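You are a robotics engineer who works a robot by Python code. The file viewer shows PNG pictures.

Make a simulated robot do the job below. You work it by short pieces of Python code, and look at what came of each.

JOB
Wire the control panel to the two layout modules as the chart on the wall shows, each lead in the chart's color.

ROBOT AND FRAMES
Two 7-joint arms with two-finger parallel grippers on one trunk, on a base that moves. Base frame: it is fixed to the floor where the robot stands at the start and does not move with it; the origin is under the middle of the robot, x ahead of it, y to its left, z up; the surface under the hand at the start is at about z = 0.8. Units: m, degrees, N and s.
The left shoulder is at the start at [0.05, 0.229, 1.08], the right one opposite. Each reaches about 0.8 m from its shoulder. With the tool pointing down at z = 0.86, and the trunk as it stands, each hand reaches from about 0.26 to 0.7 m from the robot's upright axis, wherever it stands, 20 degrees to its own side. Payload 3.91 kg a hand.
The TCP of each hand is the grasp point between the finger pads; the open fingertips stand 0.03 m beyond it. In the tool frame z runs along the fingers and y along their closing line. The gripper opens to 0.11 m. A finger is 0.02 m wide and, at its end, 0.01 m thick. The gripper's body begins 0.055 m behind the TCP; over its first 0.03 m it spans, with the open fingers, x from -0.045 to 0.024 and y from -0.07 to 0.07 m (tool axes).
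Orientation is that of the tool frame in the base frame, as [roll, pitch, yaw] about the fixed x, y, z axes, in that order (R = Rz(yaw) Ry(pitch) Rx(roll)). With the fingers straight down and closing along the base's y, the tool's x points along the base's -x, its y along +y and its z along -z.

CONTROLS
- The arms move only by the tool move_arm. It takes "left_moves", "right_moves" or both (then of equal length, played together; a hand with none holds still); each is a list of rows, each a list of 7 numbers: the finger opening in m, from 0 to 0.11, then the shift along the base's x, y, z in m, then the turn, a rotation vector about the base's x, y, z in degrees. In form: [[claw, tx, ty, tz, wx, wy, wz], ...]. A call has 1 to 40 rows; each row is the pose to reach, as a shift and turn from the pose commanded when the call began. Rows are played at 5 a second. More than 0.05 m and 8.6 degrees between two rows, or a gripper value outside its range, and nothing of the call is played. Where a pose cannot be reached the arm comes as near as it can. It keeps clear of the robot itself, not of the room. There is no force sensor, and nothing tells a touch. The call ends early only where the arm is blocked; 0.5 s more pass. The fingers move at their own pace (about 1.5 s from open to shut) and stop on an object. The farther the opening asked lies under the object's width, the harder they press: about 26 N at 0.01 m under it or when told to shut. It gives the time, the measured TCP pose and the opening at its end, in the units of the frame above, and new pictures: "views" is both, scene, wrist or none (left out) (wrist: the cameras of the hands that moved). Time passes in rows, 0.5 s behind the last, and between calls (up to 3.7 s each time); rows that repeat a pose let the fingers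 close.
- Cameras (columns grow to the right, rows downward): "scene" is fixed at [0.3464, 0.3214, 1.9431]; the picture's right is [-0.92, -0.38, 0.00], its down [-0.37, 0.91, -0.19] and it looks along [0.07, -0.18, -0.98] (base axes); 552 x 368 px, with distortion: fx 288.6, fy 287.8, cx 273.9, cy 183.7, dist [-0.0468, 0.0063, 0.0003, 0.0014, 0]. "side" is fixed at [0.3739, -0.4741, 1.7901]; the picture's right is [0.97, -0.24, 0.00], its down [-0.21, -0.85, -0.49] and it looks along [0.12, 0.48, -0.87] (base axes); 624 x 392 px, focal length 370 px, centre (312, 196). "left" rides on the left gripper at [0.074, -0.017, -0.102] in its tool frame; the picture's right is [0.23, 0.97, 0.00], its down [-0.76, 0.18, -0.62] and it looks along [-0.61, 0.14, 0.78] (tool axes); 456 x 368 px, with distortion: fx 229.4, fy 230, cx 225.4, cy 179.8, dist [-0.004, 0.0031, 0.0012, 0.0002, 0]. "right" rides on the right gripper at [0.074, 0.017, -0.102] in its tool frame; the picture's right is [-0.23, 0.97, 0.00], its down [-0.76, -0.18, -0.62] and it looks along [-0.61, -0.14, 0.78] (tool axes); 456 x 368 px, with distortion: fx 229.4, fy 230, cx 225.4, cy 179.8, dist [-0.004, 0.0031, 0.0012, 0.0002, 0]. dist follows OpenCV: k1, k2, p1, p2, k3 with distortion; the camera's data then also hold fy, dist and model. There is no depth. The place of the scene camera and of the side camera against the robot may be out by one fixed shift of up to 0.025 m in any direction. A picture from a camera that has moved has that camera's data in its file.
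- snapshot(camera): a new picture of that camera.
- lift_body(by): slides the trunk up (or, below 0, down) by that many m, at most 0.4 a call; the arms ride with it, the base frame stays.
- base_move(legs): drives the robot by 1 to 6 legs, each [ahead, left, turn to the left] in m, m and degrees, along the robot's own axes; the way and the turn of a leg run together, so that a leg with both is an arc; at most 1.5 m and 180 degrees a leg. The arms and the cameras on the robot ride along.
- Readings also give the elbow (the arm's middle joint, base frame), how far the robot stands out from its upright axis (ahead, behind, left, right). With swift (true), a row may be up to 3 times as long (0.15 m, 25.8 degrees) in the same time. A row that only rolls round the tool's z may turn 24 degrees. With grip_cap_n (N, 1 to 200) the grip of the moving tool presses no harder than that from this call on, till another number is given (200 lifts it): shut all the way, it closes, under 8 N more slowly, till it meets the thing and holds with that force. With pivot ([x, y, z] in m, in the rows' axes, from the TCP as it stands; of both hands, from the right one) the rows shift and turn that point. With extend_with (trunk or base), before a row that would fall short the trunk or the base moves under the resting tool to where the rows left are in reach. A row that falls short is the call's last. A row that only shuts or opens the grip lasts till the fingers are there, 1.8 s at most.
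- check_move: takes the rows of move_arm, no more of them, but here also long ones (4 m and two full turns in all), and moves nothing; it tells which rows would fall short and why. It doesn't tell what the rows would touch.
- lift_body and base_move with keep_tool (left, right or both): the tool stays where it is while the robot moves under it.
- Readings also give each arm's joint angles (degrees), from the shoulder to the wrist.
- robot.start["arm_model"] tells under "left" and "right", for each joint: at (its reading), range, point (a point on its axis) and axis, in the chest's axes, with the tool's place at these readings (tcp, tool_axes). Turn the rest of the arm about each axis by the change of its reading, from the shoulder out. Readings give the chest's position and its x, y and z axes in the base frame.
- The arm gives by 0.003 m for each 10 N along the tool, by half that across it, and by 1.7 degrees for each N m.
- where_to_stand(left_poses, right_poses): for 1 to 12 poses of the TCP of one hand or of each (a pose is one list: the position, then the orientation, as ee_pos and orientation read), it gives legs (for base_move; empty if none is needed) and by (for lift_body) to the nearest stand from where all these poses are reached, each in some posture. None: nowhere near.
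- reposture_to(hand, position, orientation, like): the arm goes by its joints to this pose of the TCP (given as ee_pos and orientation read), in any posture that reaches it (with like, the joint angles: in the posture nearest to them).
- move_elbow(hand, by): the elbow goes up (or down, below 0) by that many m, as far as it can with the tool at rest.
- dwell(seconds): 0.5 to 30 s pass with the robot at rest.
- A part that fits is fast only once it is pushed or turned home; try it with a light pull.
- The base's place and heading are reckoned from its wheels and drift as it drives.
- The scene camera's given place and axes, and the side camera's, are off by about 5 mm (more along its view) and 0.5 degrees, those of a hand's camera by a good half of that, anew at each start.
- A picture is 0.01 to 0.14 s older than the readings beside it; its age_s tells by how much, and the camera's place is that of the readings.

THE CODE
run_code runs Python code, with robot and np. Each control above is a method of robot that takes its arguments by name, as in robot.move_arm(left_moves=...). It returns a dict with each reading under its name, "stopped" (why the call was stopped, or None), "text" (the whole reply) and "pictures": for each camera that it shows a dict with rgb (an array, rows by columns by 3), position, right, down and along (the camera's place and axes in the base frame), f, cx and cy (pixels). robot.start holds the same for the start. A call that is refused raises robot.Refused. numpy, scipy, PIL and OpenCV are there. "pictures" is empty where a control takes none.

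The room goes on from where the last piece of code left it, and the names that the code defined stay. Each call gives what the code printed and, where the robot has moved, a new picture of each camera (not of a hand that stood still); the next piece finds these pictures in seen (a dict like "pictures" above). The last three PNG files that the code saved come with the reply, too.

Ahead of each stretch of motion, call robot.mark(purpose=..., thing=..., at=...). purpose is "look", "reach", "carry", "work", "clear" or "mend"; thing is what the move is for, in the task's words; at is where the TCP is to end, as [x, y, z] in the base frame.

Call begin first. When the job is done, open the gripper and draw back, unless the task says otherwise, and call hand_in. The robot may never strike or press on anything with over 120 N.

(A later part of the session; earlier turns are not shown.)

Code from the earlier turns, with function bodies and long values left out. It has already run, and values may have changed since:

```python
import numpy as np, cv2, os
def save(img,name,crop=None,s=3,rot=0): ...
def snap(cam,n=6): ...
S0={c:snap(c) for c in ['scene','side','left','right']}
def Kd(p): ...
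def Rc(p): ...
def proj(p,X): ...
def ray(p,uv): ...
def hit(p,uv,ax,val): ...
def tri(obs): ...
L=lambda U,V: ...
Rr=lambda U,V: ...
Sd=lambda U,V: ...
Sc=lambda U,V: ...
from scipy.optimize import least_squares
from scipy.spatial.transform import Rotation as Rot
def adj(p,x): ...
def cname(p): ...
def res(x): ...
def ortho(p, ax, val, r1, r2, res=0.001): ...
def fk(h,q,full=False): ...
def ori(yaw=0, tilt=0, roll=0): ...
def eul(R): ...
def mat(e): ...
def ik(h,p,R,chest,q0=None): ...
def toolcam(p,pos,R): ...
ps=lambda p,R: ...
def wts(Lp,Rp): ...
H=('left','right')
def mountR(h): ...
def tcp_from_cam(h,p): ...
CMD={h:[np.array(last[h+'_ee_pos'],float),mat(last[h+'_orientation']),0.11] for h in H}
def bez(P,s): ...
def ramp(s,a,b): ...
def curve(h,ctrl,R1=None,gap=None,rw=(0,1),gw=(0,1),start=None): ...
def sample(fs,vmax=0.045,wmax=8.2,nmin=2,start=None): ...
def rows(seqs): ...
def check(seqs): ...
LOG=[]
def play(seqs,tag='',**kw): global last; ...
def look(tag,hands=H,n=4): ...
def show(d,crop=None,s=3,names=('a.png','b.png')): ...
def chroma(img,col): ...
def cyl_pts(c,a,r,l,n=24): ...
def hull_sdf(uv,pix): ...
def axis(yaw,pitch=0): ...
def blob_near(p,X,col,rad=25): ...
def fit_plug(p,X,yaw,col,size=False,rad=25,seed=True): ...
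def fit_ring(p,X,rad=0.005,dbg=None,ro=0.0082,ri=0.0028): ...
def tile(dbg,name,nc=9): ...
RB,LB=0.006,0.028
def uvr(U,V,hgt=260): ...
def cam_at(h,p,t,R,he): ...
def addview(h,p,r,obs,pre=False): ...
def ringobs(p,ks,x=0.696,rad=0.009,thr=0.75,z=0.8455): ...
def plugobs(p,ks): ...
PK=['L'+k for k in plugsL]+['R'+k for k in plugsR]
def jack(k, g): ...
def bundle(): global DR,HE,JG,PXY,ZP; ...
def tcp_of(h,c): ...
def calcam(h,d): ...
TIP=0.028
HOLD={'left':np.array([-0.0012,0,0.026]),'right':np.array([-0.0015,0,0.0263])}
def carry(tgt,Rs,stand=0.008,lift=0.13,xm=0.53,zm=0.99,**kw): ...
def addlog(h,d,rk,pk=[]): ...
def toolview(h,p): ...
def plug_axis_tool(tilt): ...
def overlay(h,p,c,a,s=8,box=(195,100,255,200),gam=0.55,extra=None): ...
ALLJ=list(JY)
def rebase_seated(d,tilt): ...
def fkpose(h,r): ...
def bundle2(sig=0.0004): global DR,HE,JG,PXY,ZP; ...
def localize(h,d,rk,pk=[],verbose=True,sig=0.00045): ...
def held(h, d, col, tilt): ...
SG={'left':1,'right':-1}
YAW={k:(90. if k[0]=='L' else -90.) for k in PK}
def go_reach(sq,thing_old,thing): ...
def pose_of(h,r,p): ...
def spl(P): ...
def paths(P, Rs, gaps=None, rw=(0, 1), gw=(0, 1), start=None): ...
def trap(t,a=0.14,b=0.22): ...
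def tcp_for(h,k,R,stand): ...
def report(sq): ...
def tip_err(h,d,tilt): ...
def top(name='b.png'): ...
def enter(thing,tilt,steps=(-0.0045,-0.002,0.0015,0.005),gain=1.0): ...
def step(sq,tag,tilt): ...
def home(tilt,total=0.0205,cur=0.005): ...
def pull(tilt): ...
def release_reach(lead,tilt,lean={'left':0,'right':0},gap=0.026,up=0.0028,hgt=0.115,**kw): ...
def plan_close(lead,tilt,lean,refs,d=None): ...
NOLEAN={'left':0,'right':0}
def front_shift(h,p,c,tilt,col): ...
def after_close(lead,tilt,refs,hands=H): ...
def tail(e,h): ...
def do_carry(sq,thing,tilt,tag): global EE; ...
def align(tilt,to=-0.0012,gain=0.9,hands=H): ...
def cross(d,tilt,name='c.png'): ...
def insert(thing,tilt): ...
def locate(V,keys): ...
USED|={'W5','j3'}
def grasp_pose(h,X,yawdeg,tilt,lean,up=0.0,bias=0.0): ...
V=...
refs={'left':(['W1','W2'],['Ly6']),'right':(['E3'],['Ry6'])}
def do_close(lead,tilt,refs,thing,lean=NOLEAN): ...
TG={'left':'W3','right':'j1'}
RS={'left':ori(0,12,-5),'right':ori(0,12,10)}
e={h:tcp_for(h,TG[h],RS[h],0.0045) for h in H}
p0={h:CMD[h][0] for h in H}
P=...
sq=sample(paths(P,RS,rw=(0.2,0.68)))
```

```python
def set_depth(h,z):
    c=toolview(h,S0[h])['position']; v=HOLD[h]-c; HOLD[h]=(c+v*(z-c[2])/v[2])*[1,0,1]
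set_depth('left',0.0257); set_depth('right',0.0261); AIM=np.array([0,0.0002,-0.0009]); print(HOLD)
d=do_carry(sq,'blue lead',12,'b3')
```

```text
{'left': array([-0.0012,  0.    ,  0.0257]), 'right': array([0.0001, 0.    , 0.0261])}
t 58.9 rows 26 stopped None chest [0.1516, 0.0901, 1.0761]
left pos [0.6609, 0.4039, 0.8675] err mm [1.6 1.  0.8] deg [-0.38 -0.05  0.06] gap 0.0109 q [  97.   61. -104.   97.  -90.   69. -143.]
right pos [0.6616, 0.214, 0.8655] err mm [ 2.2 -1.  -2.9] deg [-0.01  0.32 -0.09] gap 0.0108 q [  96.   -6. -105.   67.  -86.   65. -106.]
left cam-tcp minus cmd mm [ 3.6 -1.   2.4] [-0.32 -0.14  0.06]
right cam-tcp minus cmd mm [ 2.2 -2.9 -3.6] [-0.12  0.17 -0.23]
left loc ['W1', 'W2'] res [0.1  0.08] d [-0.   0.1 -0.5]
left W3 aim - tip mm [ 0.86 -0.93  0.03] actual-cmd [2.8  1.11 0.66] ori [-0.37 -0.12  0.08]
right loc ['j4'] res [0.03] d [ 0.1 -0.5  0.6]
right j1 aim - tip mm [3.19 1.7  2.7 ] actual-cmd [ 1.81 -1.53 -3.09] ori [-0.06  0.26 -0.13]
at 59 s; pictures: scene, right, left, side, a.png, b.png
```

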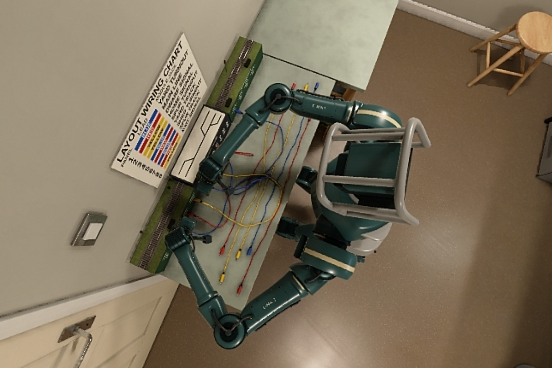

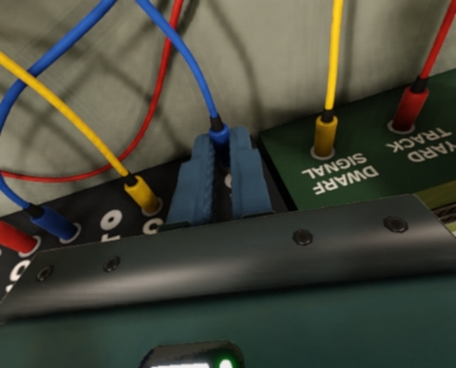

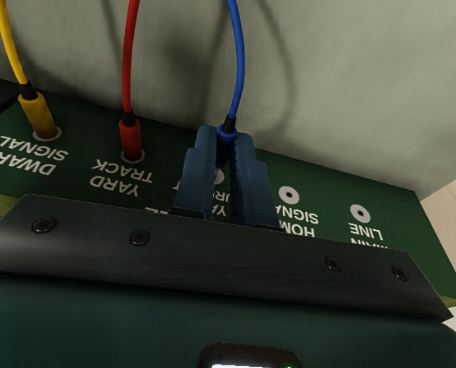

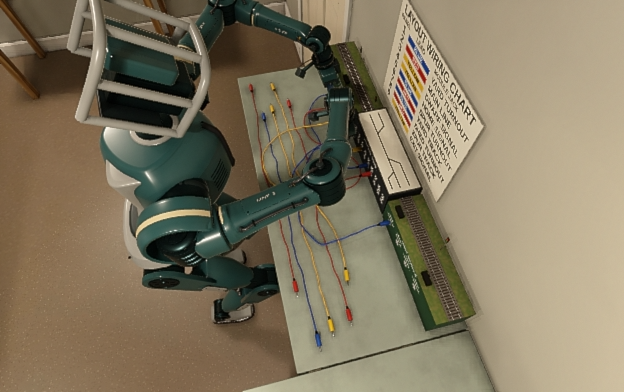

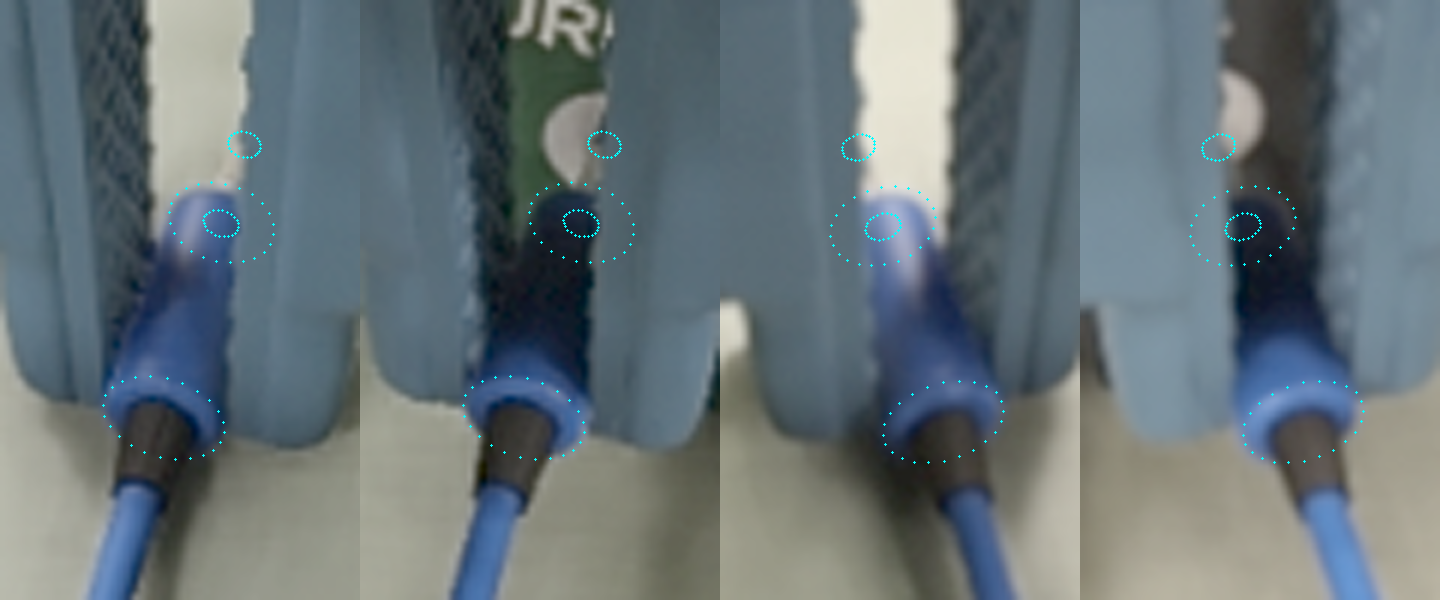

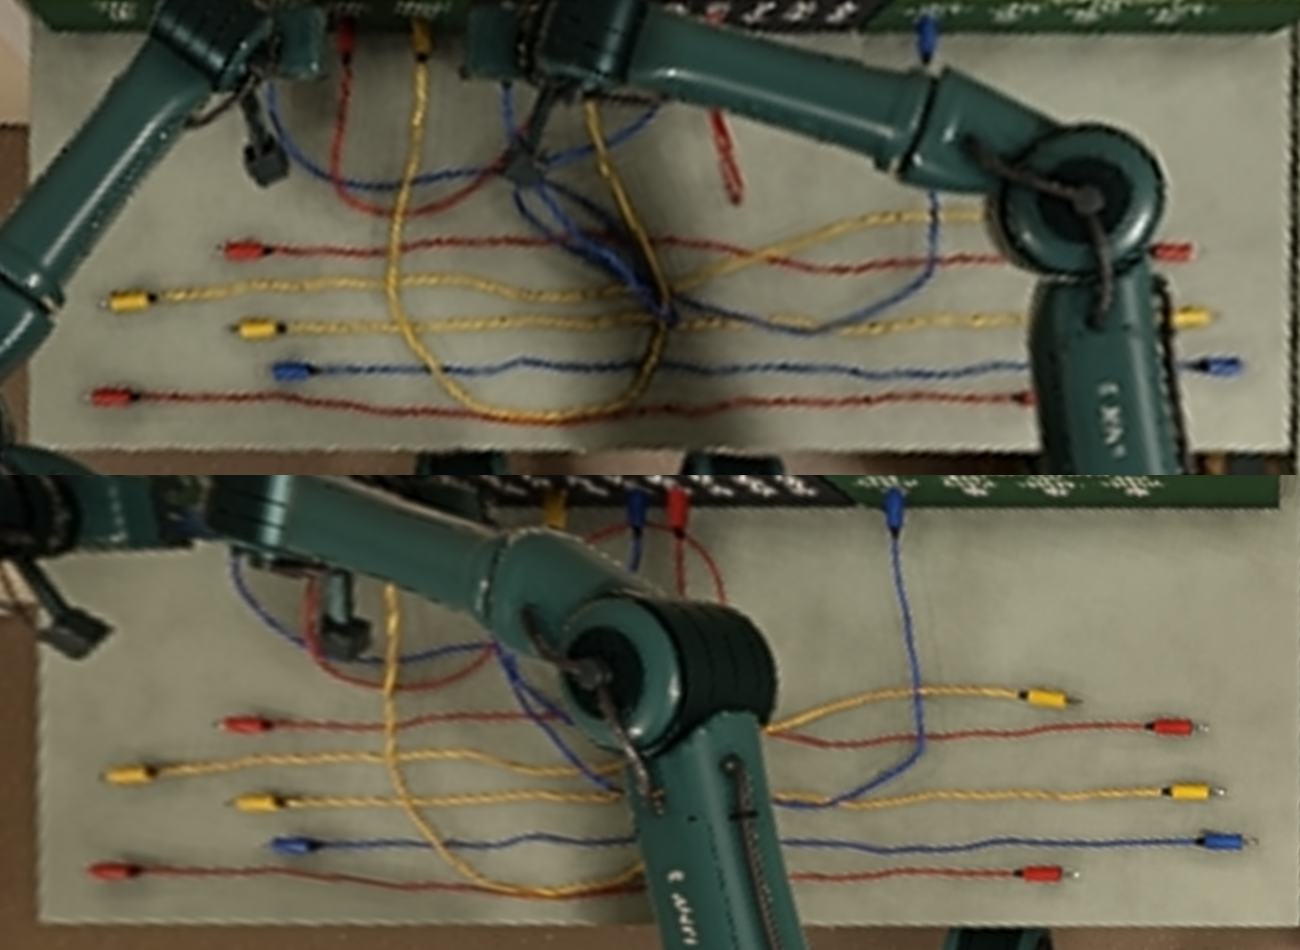

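```python
def box_pts(x,y,z): return np.array([[a,b,c] for a in x for b in y for c in z])
def occluders(h,c,gap,tilt,holding=True):
    tv=toolview(h,c); hs=[]
    for s in (1,-1):
        hs.append(proj(tv,box_pts((-.0098,.0098),(s*(gap/2),s*(gap/2+.0105)),(-.05,.03)))); hs.append(proj(tv,box_pts((-.0098,.0098),(s*(gap/2),s*(gap/2+.0152)),(-.05,.001))))
    hs.append(proj(tv,box_pts((-.024,.024),(-.075,.075),(-.075,-.0575))))
    if holding:
        a=plug_axis_tool(tilt); hs.append(proj(tv,cyl_pts(HOLD[h],a,RB,LB))); hs.append(proj(tv,cyl_pts(HOLD[h]+a*0.021,a,0.0024,0.016)))
    for k in USED: hs.append(proj(c,cyl_pts(jack(k,JG)-[0.0135,0,0],np.array([1.,0,0]),RB,0.027)))
    return hs
RO,RI=0.0083,0.0023
def fit_ring2(c,X,hs,blur):
    t=np.linspace(0,2*np.pi,16,endpoint=False); uv=proj(c,X+0.0115*np.c_[0*t,np.cos(t),np.sin(t)])
    if uv.min()<-8 or uv[:,0].max()>463 or uv[:,1].max()>260: return None
    lo=np.maximum(uv.min(0),0).astype(int); hi=np.minimum(uv.max(0)+1,[455,367]).astype(int)
    pix=np.array([(i,j) for i in range(lo[0],hi[0]+1) for j in range(lo[1],hi[1]+1)]); Y=hit(c,pix,0,X[0])-X; rr=np.hypot(Y[:,1],Y[:,2])
    f=c['rgb'][pix[:,1],pix[:,0]].astype(float); g=f.min(1)
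    ok=(rr<0.0115)&(rr>0.0042)&(Y[:,2]<0.0078)&(((f[:,0]-f[:,2])<55)&((f[:,2]-f[:,0])<18))
    for q in hs: ok&=hull_sdf(q,pix)>1.6
    edge=ok&(abs(rr-RO)<0.0008); 
    if edge.sum()<14: return None
    nrm=Y[edge,1:]/rr[edge,None]
    if np.linalg.eigvalsh(nrm.T@nrm)[0]<2.5: return None
    pix=pix[ok].astype(float); g=g[ok]; Y=Y[ok,1:]
    J=np.stack([hit(c,pix+[1,0],0,X[0])[:,1:]-X[1:]-Y,hit(c,pix+[0,1],0,X[0])[:,1:]-X[1:]-Y],1)
    def mod(p):
        D=Y-p[:2]*0.001; r=np.linalg.norm(D,axis=1); sc=np.linalg.norm(np.einsum('nij,nj->ni',J,D/r[:,None]),axis=1)
        return p[2]+(p[3]+p[4]*D[:,0]*100+p[5]*D[:,1]*100)/(1+np.exp(np.clip((r-RO)/sc/blur,-30,30)))
    a0=np.percentile(g,15); a1=np.percentile(g,90)-a0
    s=least_squares(lambda p:(mod(p)-g)/max(a1,10),[0,0,a0,a1,0,0],loss='soft_l1',f_scale=0.08,x_scale=[1,1,20,20,20,20])
    rms=np.sqrt(np.mean(s.fun**2)); Hs=s.jac.T@s.jac; 
    cov=np.linalg.pinv(Hs)[:2,:2]*max(rms,0.04)**2*4+np.eye(2)*0.08**2
    if rms>0.14 or s.x[3]<15 or np.abs(s.x[:2]).max()>3: return None
    return X+np.r_[0,s.x[:2]*0.001],cov*1e-6,rms
def localize2(h,d,tilt,holding=True,sig=0.0006,verbose=True):
    t0,R0=pose_of(h,d['r'],d[h]); mk=lambda e:cam_at(h,d[h],t0+e[:3],Rot.from_rotvec(e[3:]).as_matrix()@R0,HE[h]); e=np.zeros(6)
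    for it in range(2):
        c=mk(e); hs=occluders(h,c,d['r'][h+'_finger_gap'],tilt,holding); obs={}
        for k in ALLJ:
            X=jack(k,JG)
            if (X-c['position'])@c['along']<0.04 or np.linalg.norm(X-c['position'])>0.3: continue
            o=fit_ring2(c,X,hs,0.36 if h=='left' else 0.55)
            if o: obs[k]=(X,proj(c,o[0])[0],np.linalg.cholesky(np.linalg.inv(o[1])).T)
        def res_(e):
            c=mk(e); return np.r_[np.concatenate([W@(hit(c,u,0,X[0])[0]-X)[1:] for X,u,W in obs.values()]) if obs else [],e[:3]/sig,e[3:]/np.radians(0.08)]
        e=least_squares(res_,e,x_scale=0.001,loss='soft_l1',f_scale=2).x
    c=mk(e); d['c'+h]=c
    if verbose: print(h,'loc',{k:tuple(np.round((hit(c,u,0,X[0])[0]-X)[1:]*1000,1).tolist()) for k,(X,u,W) in obs.items()},'d',np.round(e[:3]*1000,1))
    return tcp_of(h,c)
def tip_err(h,d,tilt):
    t,R=localize2(h,d,tilt); e=jack(TG[h],JG)-AIM-(t+R@(HOLD[h]+plug_axis_tool(tilt)*TIP))
    print(h,TG[h],'aim - tip mm',np.round(e*1000,2),'actual-cmd',np.round((t-CMD[h][0])*1000,2),'ori',np.round(Rot.from_matrix(R@RS[h].T).as_rotvec(degrees=True),2)); return e,t,R
EE={h:tip_err(h,LOG[-1],12) for h in H}
U_=USED; USED={'W4','j6'}
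l=[l for l in LOG if l['tag']=='pre-ins b2'][0]
for h in H:
    a=localize(h,l,[k for k in ALLJ if k not in USED and k not in('j5','E1')],sig=0.0006)[0]; b=localize2(h,l,0)[0]; print('new-old',np.round((b-a)*1000,2))
USED=U_
```

```text
left loc {'W1': (0.0, 0.0), 'W2': (0.1, 0.0), 'W3': (-0.1, 0.1), 'W4': (-0.0, -0.2), 'W5': (0.1, -0.1)} d [ 0.   0.3 -0.4]
left W3 aim - tip mm [ 0.83 -1.03 -0.12] actual-cmd [2.83 1.28 0.8 ] ori [-0.52 -0.12  0.08]
right loc {'j1': (0.0, 0.2), 'j3': (-0.0, -0.3), 'j4': (-0.0, 0.0), 'j5': (-0.0, -0.1), 'W4': (0.0, -0.1), 'W5': (-0.0, 0.0)} d [ 0.4 -0.7  0.2]
right j1 aim - tip mm [2.91 1.83 3.07] actual-cmd [ 2.1  -1.66 -3.46] ori [-0.04  0.26 -0.13]
left loc ['j1', 'j2', 'j3', 'j7', 'j8', 'W5'] res [0.09 0.06 0.05 0.14 0.11 0.09] d [-0.4  0.7 -1.1]
left loc {'j1': (-0.0, 0.0), 'j2': (-0.0, 0.1), 'j3': (-0.0, 0.1), 'j5': (-0.2, -0.0), 'j6': (0.1, -0.4), 'j7': (0.0, 0.0), 'j8': (-0.0, 0.1), 'W5': (0.0, 0.0)} d [-0.5  0.7 -1.1]
new-old [-0.09  0.05  0.05]
right loc ['j7', 'j8', 'j9', 'E2', 'E3', 'E4'] res [0.14 0.25 0.08 0.1  0.04 0.04] d [ 0.3  0.3 -0.8]
right loc {'j8': (0.0, 0.0), 'j9': (0.0, 0.0), 'E2': (-0.1, -0.1), 'E3': (0.0, 0.0), 'E4': (-0.0, -0.0)} d [ 0.3  0.4 -0.9]
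new-old [ 0.02  0.08 -0.11]
at 59 s; pictures: none, as the robot has not moved
```

```python
def align_insert(thing,tilt):
    robot.mark(purpose='work',thing=thing,at=[float(v) for v in EE['left'][1]+EE['left'][0]+[0.014,0,0]])
    if max(np.hypot(*EE[h][0][1:]) for h in H)>0.0007: align(tilt)
    if max(np.hypot(*EE[h][0][1:]) for h in H)>0.0011: print('still off'); return False
    return insert(thing,tilt)
ok=align_insert('blue lead',12)
```

```text
t 59.8 rows 1 stopped None chest [0.1515, 0.0901, 1.0761]
left pos [0.6629, 0.403, 0.8689] err mm [ 1.1 -0.2  1.5] deg [-0.38 -0.05  0.06] gap 0.0109 q [  97.   61. -104.   97.  -90.   69. -143.]
right pos [0.6635, 0.2143, 0.8682] err mm [ 0.3 -0.7  0.5] deg [-0.01  0.32 -0.09] gap 0.0108 q [  97.   -6. -105.   66.  -86.   65. -106.]
left cam-tcp minus cmd mm [ 1.1 -1.3  0.9] [-0.3  -0.11  0.16]
right cam-tcp minus cmd mm [ 1.7 -2.2  1. ] [-0.03  0.14 -0.11]
chest tilt 0.0
left loc {'W1': (0.0, -0.0), 'W2': (0.1, 0.1), 'W3': (-0.1, 0.1), 'W4': (-0.1, -0.2), 'W5': (0.1, -0.1)} d [ 0.1 -0.1 -0.1]
left W3 aim - tip mm [ 0.46 -0.12 -0.12] actual-cmd [0.77 0.01 0.14] ori [-0.53 -0.06  0.09]
right loc {'j1': (0.1, 0.2), 'j3': (-0.3, -0.5), 'j4': (0.0, 0.0), 'j5': (-0.1, -0.1), 'j6': (0.1, 0.1), 'W4': (0.0, -0.1), 'W5': (-0.0, 0.2)} d [ 0.3 -0.5 -0.2]
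right j1 aim - tip mm [ 0.57  0.91 -0.02] actual-cmd [ 0.62 -0.76  0.3 ] ori [ 0.    0.22 -0.11]
t 61.1 rows 2 stopped None chest [0.1505, 0.0889, 1.0769]
left pos [0.6668, 0.4027, 0.8678] err mm [-1.2 -0.5  0.4] deg [-0.38  0.05  0.06] gap 0.0109 q [  97.   60. -104.   96.  -90.   69. -143.]
right pos [0.6688, 0.2158, 0.8693] err mm [-0.6  0.9  1.4] deg [0.09 0.41 0.03] gap 0.0108 q [  96.   -7. -105.   64.  -85.   66. -108.]
left cam-tcp minus cmd mm [-0.8 -0.9  2.2] [-0.24 -0.02  0.17]
right cam-tcp minus cmd mm [-1.  -1.2  1.1] [-0.03  0.23 -0.07]
chest tilt 0.0006
left loc {'W1': (0.0, 0.0), 'W2': (0.1, 0.1), 'W3': (-0.1, 0.1), 'W4': (-0.1, -0.3), 'W5': (0.1, -0.0)} d [ 0.4  0.4 -0.6]
left W3 aim - tip mm [-4.06 -0.14 -0.35] actual-cmd [-0.92  0.11  0.34] ori [-0.52 -0.02  0.08]
right loc {'j1': (0.3, 0.5), 'j3': (-0.0, 0.1), 'j4': (0.0, 0.0), 'j5': (-0.1, -0.2), 'j6': (-0.0, 0.0), 'W4': (0.1, -0.2), 'W5': (-0.0, 0.1)} d [ 0.6 -0.2 -0.9]
right j1 aim - tip mm [-3.82  0.09 -0.11] actual-cmd [-1.13  0.14  0.17] ori [ 0.05  0.33 -0.07]
t 62.9 rows 4 stopped None chest [0.1487, 0.0881, 1.0767]
left pos [0.6773, 0.4034, 0.869] err mm [-6.2  0.3  3.6] deg [-0.19  0.35  0.1 ] gap 0.0109 q [  96.   58. -104.   92.  -89.   70. -145.]
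right pos [0.6778, 0.2164, 0.868] err mm [-7.1  1.5  1.9] deg [-0.19  0.62  0.07] gap 0.0108 q [  95.   -8. -104.   59.  -84.   66. -111.]
left cam-tcp minus cmd mm [-5.5 -1.   3.5] [-0.19  0.29  0.13]
right cam-tcp minus cmd mm [-6.  -0.9  3. ] [-0.19  0.68 -0.04]
chest tilt 0.0033
left loc {'W1': (0.0, 0.0), 'W2': (-0.1, 0.0), 'W4': (-0.0, -0.2), 'W5': (0.0, -0.0)} d [-0.1  0.3 -0.4]
left W3 aim - tip mm [-13.83  -0.03  -0.28] actual-cmd [-6.5   0.01  2.53] ori [-0.38  0.33  0.14]
right loc {'j2': (0.2, 0.1), 'j3': (-0.2, -0.1), 'j4': (-0.0, 0.0), 'j5': (-0.0, -0.1), 'W4': (0.0, -0.2), 'W5': (0.0, 0.2)} d [ 0.8  0.  -0.2]
right j1 aim - tip mm [-14.36   0.14   0.11] actual-cmd [-5.93  0.08  2.04] ori [-0.19  0.68  0.02]
at 63 s; pictures: scene, right, left, side, a.png
```

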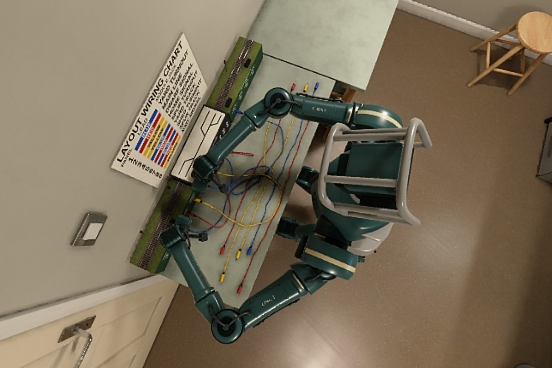

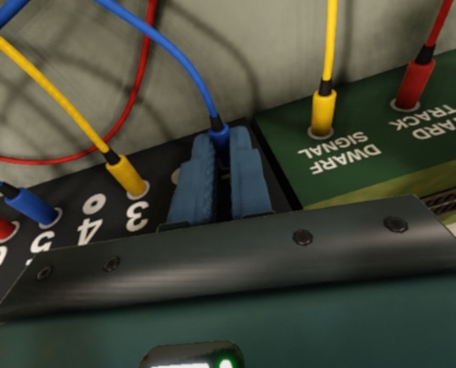

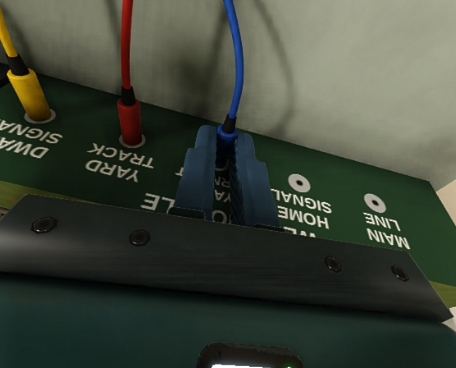

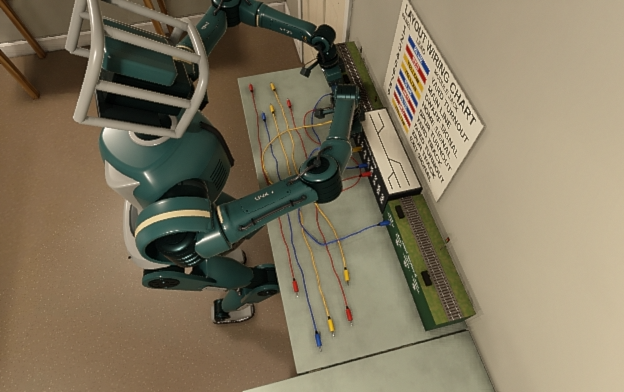

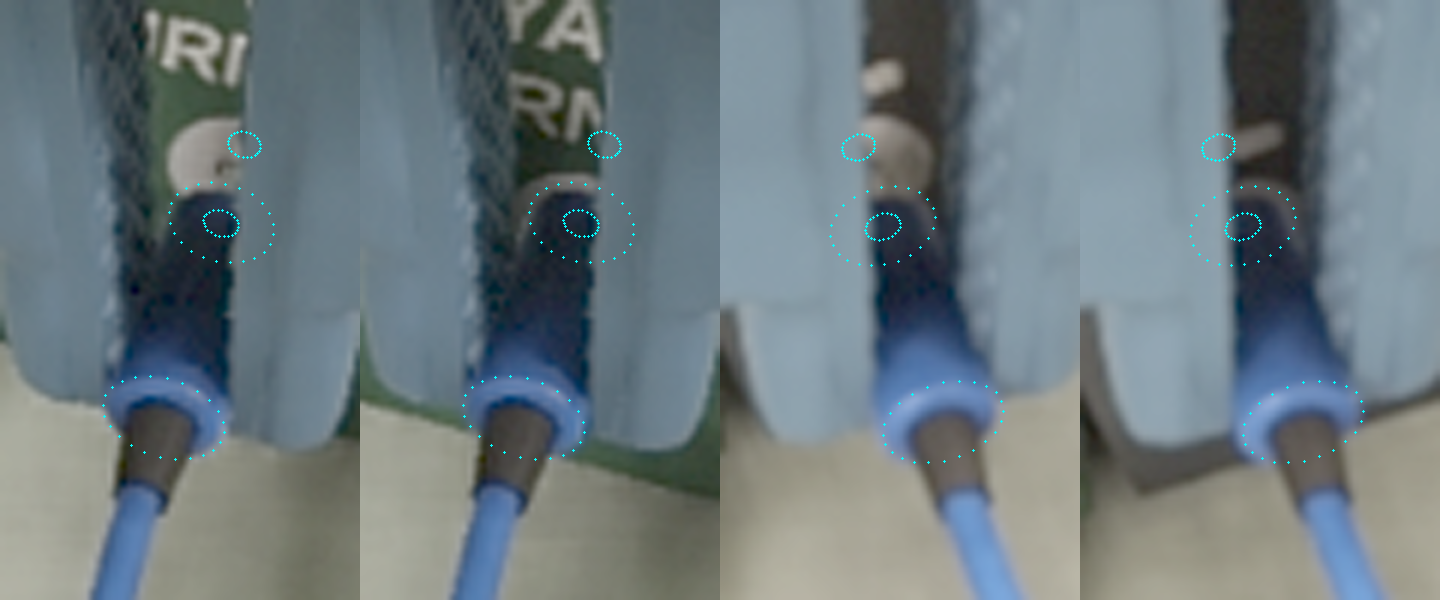

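```python
d=pull(12); V=top()
l=[l for l in LOG if l['tag']=='at b3'][0]; l2=[l for l in LOG if l['tag']=='at y4'][0]
for ll,h,ks in ((l,'left',['Ly6']),(l,'right',['Ry6']),(l2,'left',['Lr5','Ly7']),(l2,'right',['Rr5','Ry7','Rb8'])):
    c=calcam(h,ll)
    for k in ks:
        X,yw,_,e=fit_plug(c,PXY[k],np.radians(YAW[k]),k[1]); print(k,np.round((X-PXY[k])*1000,1),round(np.degrees(yw),1),round(e,2)); YAW[k]=np.degrees(yw)
locate(V,[s+k for k in ('y6','r5','y7','b8','r9') for s in 'LR'])
```

```text
t 63.4 rows 2 stopped None chest [0.1508, 0.0879, 1.0764]
left pos [0.6769, 0.4034, 0.8687] err mm [1.9 0.3 1.1] deg [-0.37 -0.35  0.06] gap 0.0109 q [  97.   59. -103.   94.  -90.   69. -144.]
right pos [0.6777, 0.2165, 0.8679] err mm [0.8 1.5 0.1] deg [-0.1   0.32 -0.11] gap 0.0108 q [  96.   -8. -104.   61.  -85.   66. -110.]
left cam-tcp minus cmd mm [ 3.1 -0.5  1.6] [-0.3  -0.4   0.07]
right cam-tcp minus cmd mm [ 2.6 -0.5  1.4] [-0.19  0.22 -0.16]
chest tilt -0.0001
left loc {'W1': (0.1, 0.0), 'W2': (-0.1, 0.1), 'W4': (-0.0, -0.1), 'W5': (0.0, -0.1)} d [ 0.4  0.8 -0.5]
left W3 aim - tip mm [-13.78  -0.04  -0.42] actual-cmd [1.66 0.09 0.02] ori [-0.5  -0.36  0.08]
right loc {'j2': (0.2, 0.1), 'j3': (-0.1, -0.1), 'j4': (-0.0, 0.1), 'j5': (-0.1, -0.2), 'W4': (0.1, -0.2), 'W5': (-0.0, 0.2)} d [ 1.2 -0.1 -0.4]
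right j1 aim - tip mm [-14.36   0.12   0.01] actual-cmd [1.82 0.06 0.17] ori [-0.12  0.29 -0.11]
Ly6 [2.2 0.8 0. ] 100.9 0.39
Ry6 [ 1.7 -3.   0. ] -97.6 0.22
Lr5 [1.6 0.  0. ] 90.9 0.28
Ly7 [1.7 0.1 0. ] 92.8 0.35
Rr5 [ 1.8 -1.2  0. ] -93.0 0.29
Ry7 [ 2.2 -1.4  0. ] -91.8 0.32
Rb8 [ 2.3 -0.6  0. ] -101.7 0.42
Ly6 [array([-0. , -0.1]), array([1.5, 2.8])]
Ry6 [None, array([-1. , -5.1])]
Lr5 [array([-1.3,  0.7]), array([-0.5,  0.3])]
Rr5 [array([-2.9,  1.5]), array([-2.8, -2.6])]
Ly7 [array([-0.8, -0.1]), array([-0.9,  3.2])]
Ry7 [None, array([-3.3, -3.6])]
Lb8 [array([-1.5, -0.1]), array([-1.4,  3.2])]
Rb8 [None, array([-3.8, -1.7])]
Lr9 [array([-1.2, -2.1]), array([-0.5, -0.7])]
Rr9 [None, array([-3.2, -2.2])]
at 63 s; pictures: scene, side, a.png, b.png
```

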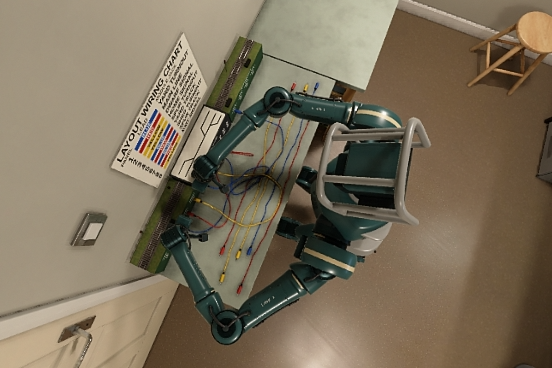

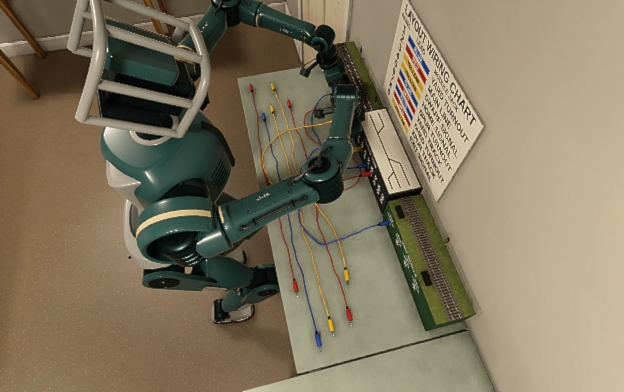

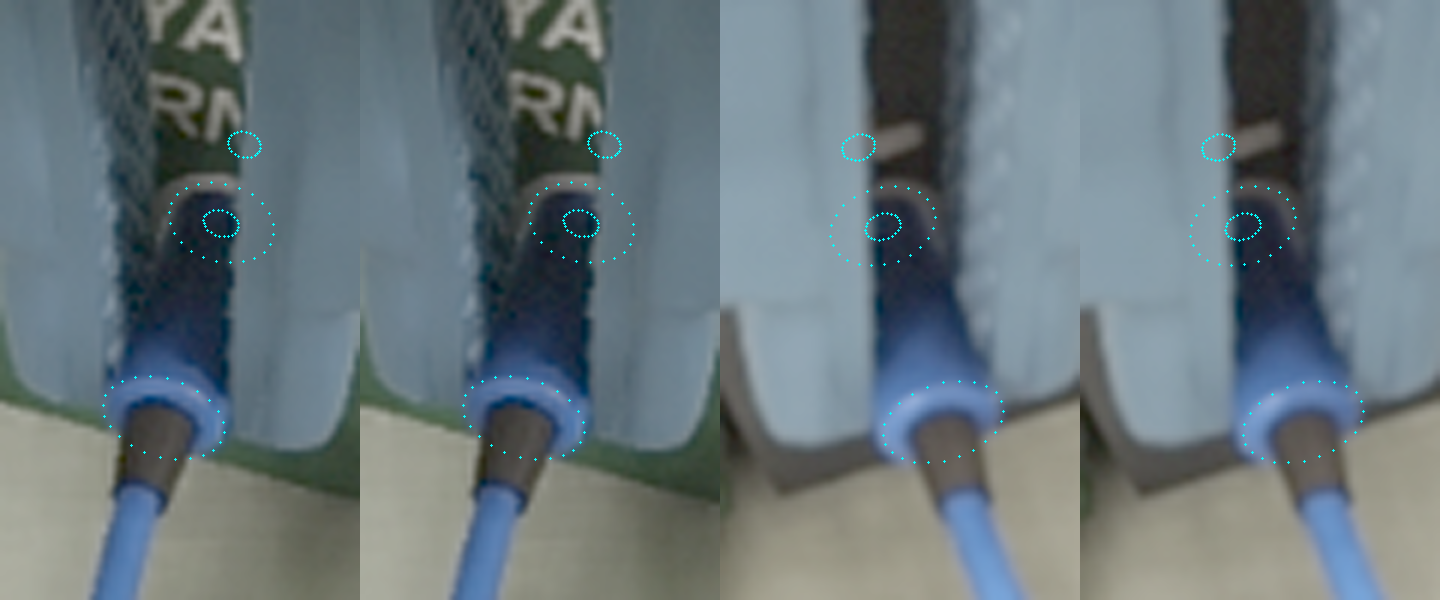

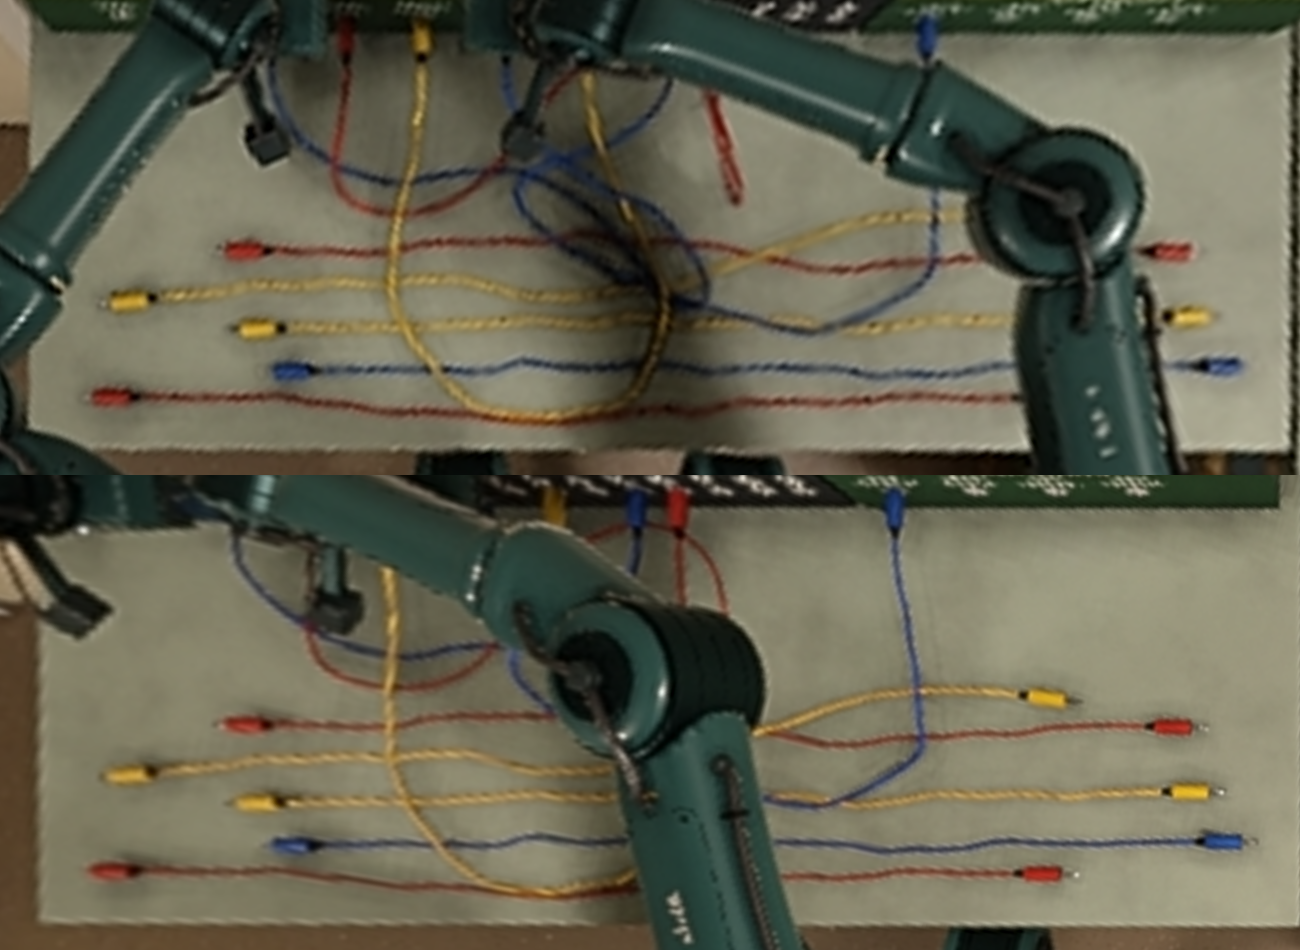

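```python
USED|={'W3','j1'}
YAW={k:(90. if k[0]=='L' else -90.) for k in PK}; YAW['Ly6']=94; YAW['Ry6']=-96
PXY['Ry6']=PXY['Ry6']+[0,-0.002,0]
sq=release_reach('y6',12,up=0.0035)
print(len(sq['left']))
if 'every row' in check(sq):
    go_reach(sq,'blue lead','yellow lead'); d=look('at y6'); show(d,(0,0,456,260),2); V=top('c.png')
```

```text
20
every row is in reach
t 64.0 rows 1 stopped None chest [0.1504, 0.0881, 1.0766]
left pos [0.6743, 0.4039, 0.8668] err mm [-0.7  0.8 -0.8] deg [-0.09  0.15  0.22] gap 0.0197 q [  97.   59. -103.   94.  -90.   70. -144.]
right pos [0.6775, 0.2173, 0.8681] err mm [0.6 2.3 0.3] deg [-0.11  0.22 -0.11] gap 0.0195 q [  96.   -8. -104.   61.  -85.   66. -110.]
t 68.2 rows 19 stopped None chest [0.1519, 0.0893, 1.0789]
left pos [0.4818, 0.5099, 0.8368] err mm [ 1.   0.3 -0. ] deg [ 0.22 -0.28 -0.06] gap 0.026 q [  95.   88. -106.  124. -106.   88.  -49.]
right pos [0.5436, -0.2077, 0.8374] err mm [-0.3 -0.5  0.6] deg [0.02 0.19 0.06] gap 0.0256 q [ 108.   57. -123.  117.  -94.   81.  -26.]
left cam-tcp minus cmd mm [ 2.2 -1.7  1.5] [ 0.12 -0.3  -0.06]
right cam-tcp minus cmd mm [-1.3 -2.   1.3] [ 0.02  0.32 -0.11]
at 68 s; pictures: scene, right, left, side, a.png, b.png, c.png
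```

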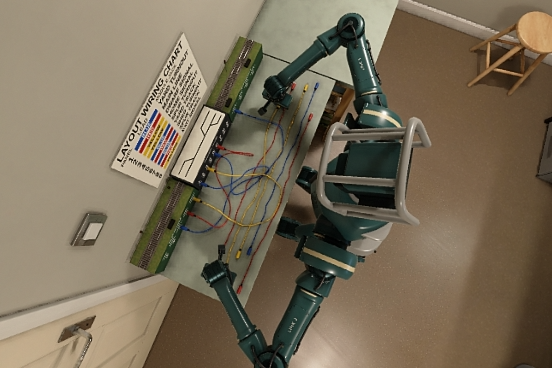

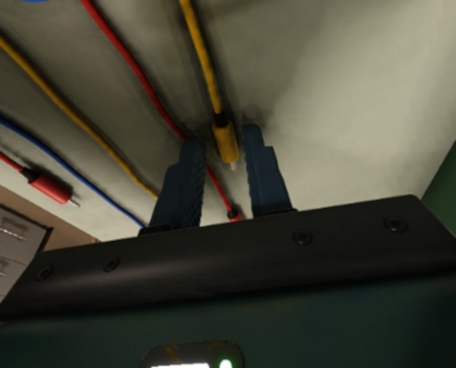

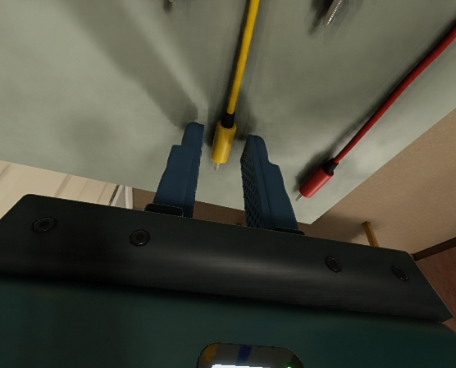

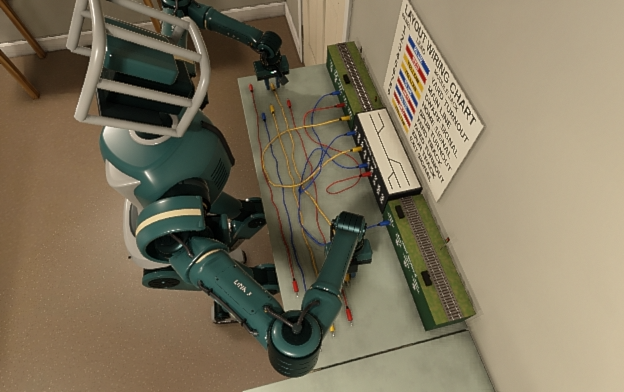

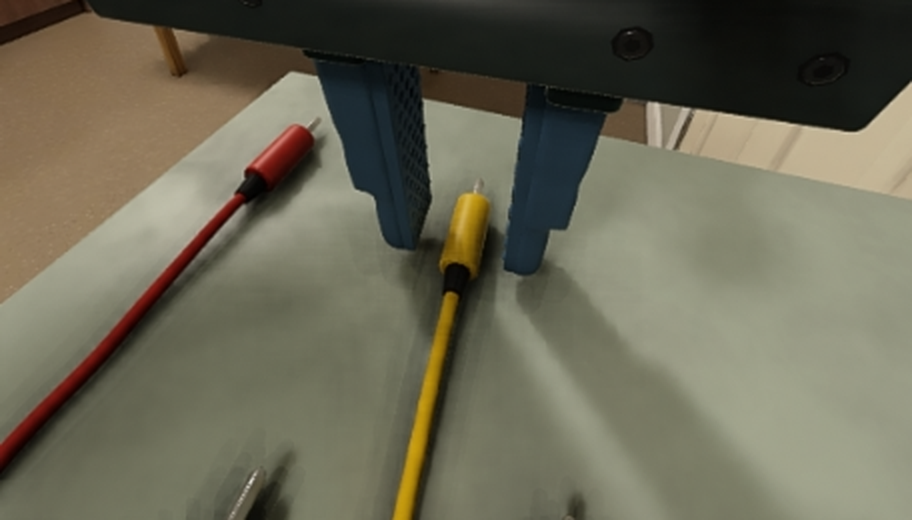

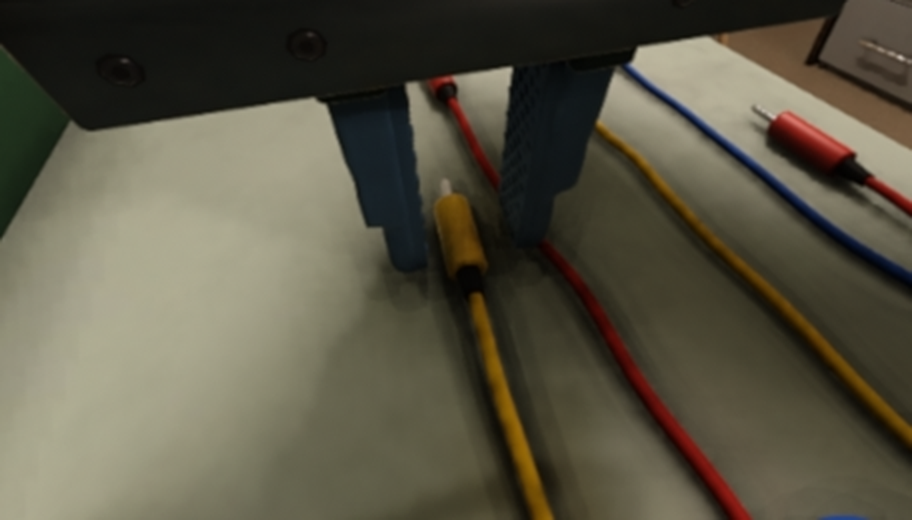

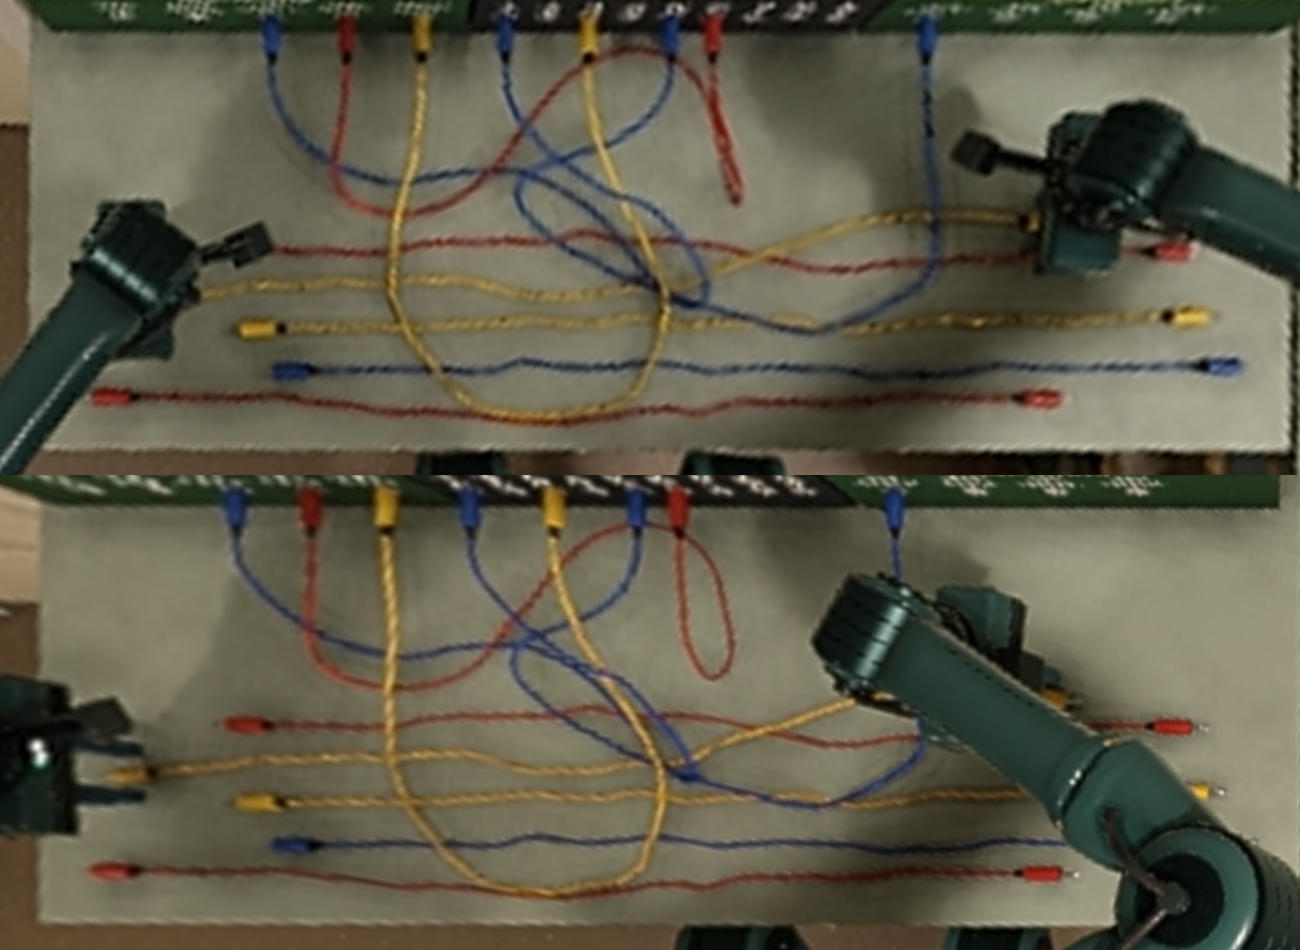

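```python
refs={'left':([],[]),'right':([],[])}
dg=do_close('y6',12,refs,'yellow lead')
TG={'left':'j9','right':'E3'}; RS={'left':ori(0,12,-8),'right':ori(0,12,4)}
e={h:tcp_for(h,TG[h],RS[h],0.005) for h in H}; p0={h:CMD[h][0] for h in H}
P={'left':[p0['left']+[-0.002,-0.003,0.035],[0.44,0.485,0.97],[0.415,0.475,1.10],[0.41,0.43,1.21],[0.45,0.20,1.19],[0.52,0.05,1.07],[0.575,-0.01,0.96]]+tail(e['left'],'left'),
   'right':[p0['right']+[-0.006,0.004,0.035],[0.49,-0.195,0.97],[0.44,-0.20,1.10],[0.42,-0.21,1.21],[0.45,-0.19,1.19],[0.52,-0.18,1.07],[0.575,-0.205,0.96]]+tail(e['right'],'right')}
sq=sample(paths(P,RS,rw=(0.28,0.72))); report(sq); check(sq)
```

```text
left plug [0.4815 0.5177 0.8079] moved [1.2 1.  0. ] yaw 96.0 fit 0.313 corr mm [ 0.2  1.2 -4.2] act-cmd [ 1.3 -0.2  0.7]
right plug [ 0.544  -0.2167  0.8079] moved [ 0.8 -2.3  0. ] yaw -96.6 fit 0.311 corr mm [ 1.7 -1.5 -4.2] act-cmd [-0.8 -0.7  0.7]
t 68.9 rows 2 stopped None chest [0.1516, 0.0893, 1.079]
left pos [0.4802, 0.5098, 0.8338] err mm [-2.  -0.8  0.5] deg [ 0.22 -0.28  0.04] gap 0.0104 q [  94.   88. -106.  123. -106.   87.  -49.]
right pos [0.5428, -0.2088, 0.834] err mm [-2.   0.7  0.7] deg [ 0.01  0.1  -0.02] gap 0.0105 q [ 108.   57. -124.  117.  -95.   80.  -26.]
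left cam-tcp minus cmd mm [-0.3 -1.   2.6] [ 0.21 -0.24 -0.08]
right cam-tcp minus cmd mm [-1.2 -1.2  1.8] [-0.    0.14 -0.03]
left hold [-0.0006  0.      0.0273] front [12.7 12.3 12.5]
right hold [0.0009 0.     0.0269] front [11.6 11.6 11.9]
[0.481 0.51  0.84 ] [ 0.543 -0.209  0.84 ] sep 0.721 yaw 94.0
[0.478 0.508 0.855] [ 0.539 -0.207  0.855] sep 0.718 yaw 94.0
[0.472 0.504 0.88 ] [ 0.53  -0.205  0.88 ] sep 0.711 yaw 94.0
[0.462 0.498 0.915] [ 0.516 -0.202  0.915] sep 0.701 yaw 94.0
[0.449 0.491 0.956] [ 0.498 -0.199  0.956] sep 0.691 yaw 94.0
[0.437 0.485 0.997] [ 0.481 -0.198  0.997] sep 0.684 yaw 94.0
[0.428 0.479 1.039] [ 0.464 -0.198  1.039] sep 0.678 yaw 94.0
[0.42  0.472 1.081] [ 0.45  -0.2    1.081] sep 0.673 yaw 94.0
[0.415 0.461 1.124] [ 0.438 -0.203  1.124] sep 0.664 yaw 94.0
[0.414 0.44  1.162] [ 0.43  -0.205  1.162] sep 0.646 yaw 92.0
[0.417 0.407 1.186] [ 0.428 -0.205  1.186] sep 0.612 yaw 84.0
[0.423 0.363 1.195] [ 0.431 -0.203  1.195] sep 0.566 yaw 77.0
[0.43  0.319 1.196] [ 0.436 -0.2    1.196] sep 0.519 yaw 72.0
[0.439 0.275 1.19 ] [ 0.443 -0.197  1.19 ] sep 0.472 yaw 67.0
[0.45  0.233 1.18 ] [ 0.452 -0.193  1.18 ] sep 0.426 yaw 62.0
[0.461 0.192 1.165] [ 0.463 -0.19   1.165] sep 0.382 yaw 57.0
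[0.475 0.154 1.145] [ 0.475 -0.187  1.145] sep 0.342 yaw 52.0
[0.489 0.119 1.121] [ 0.49  -0.186  1.121] sep 0.305 yaw 46.0
[0.505 0.087 1.094] [ 0.505 -0.185  1.094] sep 0.272 yaw 41.0
[0.522 0.058 1.064] [ 0.522 -0.186  1.064] sep 0.245 yaw 35.0
[0.539 0.033 1.031] [ 0.539 -0.191  1.031] sep 0.223 yaw 28.0
[0.556 0.011 0.997] [ 0.557 -0.198  0.997] sep 0.209 yaw 20.0
[ 0.572 -0.004  0.967] [ 0.572 -0.207  0.967] sep 0.203 yaw 12.0
[ 0.584 -0.015  0.943] [ 0.585 -0.216  0.943] sep 0.202 yaw 5.0
[ 0.597 -0.024  0.917] [ 0.598 -0.227  0.918] sep 0.204 yaw 2.0
[ 0.613 -0.03   0.892] [ 0.614 -0.234  0.892] sep 0.204 yaw 2.0
[ 0.629 -0.032  0.875] [ 0.631 -0.233  0.875] sep 0.201 yaw 2.0
[ 0.645 -0.033  0.87 ] [ 0.647 -0.233  0.87 ] sep 0.2 yaw 2.0
[ 0.655 -0.033  0.869] [ 0.657 -0.233  0.869] sep 0.2 yaw 2.0
[ 0.659 -0.033  0.869] [ 0.66  -0.233  0.869] sep 0.2 yaw 2.0
left hand would fall short: row 16, 17, 18, 19, 20, 21, 22, 23, 24, 25, 26, 27, 28, 29, 30 (row 16: joint 2 at its end (1 is at the shoulder); short by 0.011 m and 1.0 degrees; another posture of the arm reaches the last pose; with extend_with the robot looks for a place from which the rows are in reach)
at 69 s; pictures: scene, right, left, side, a.png
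```

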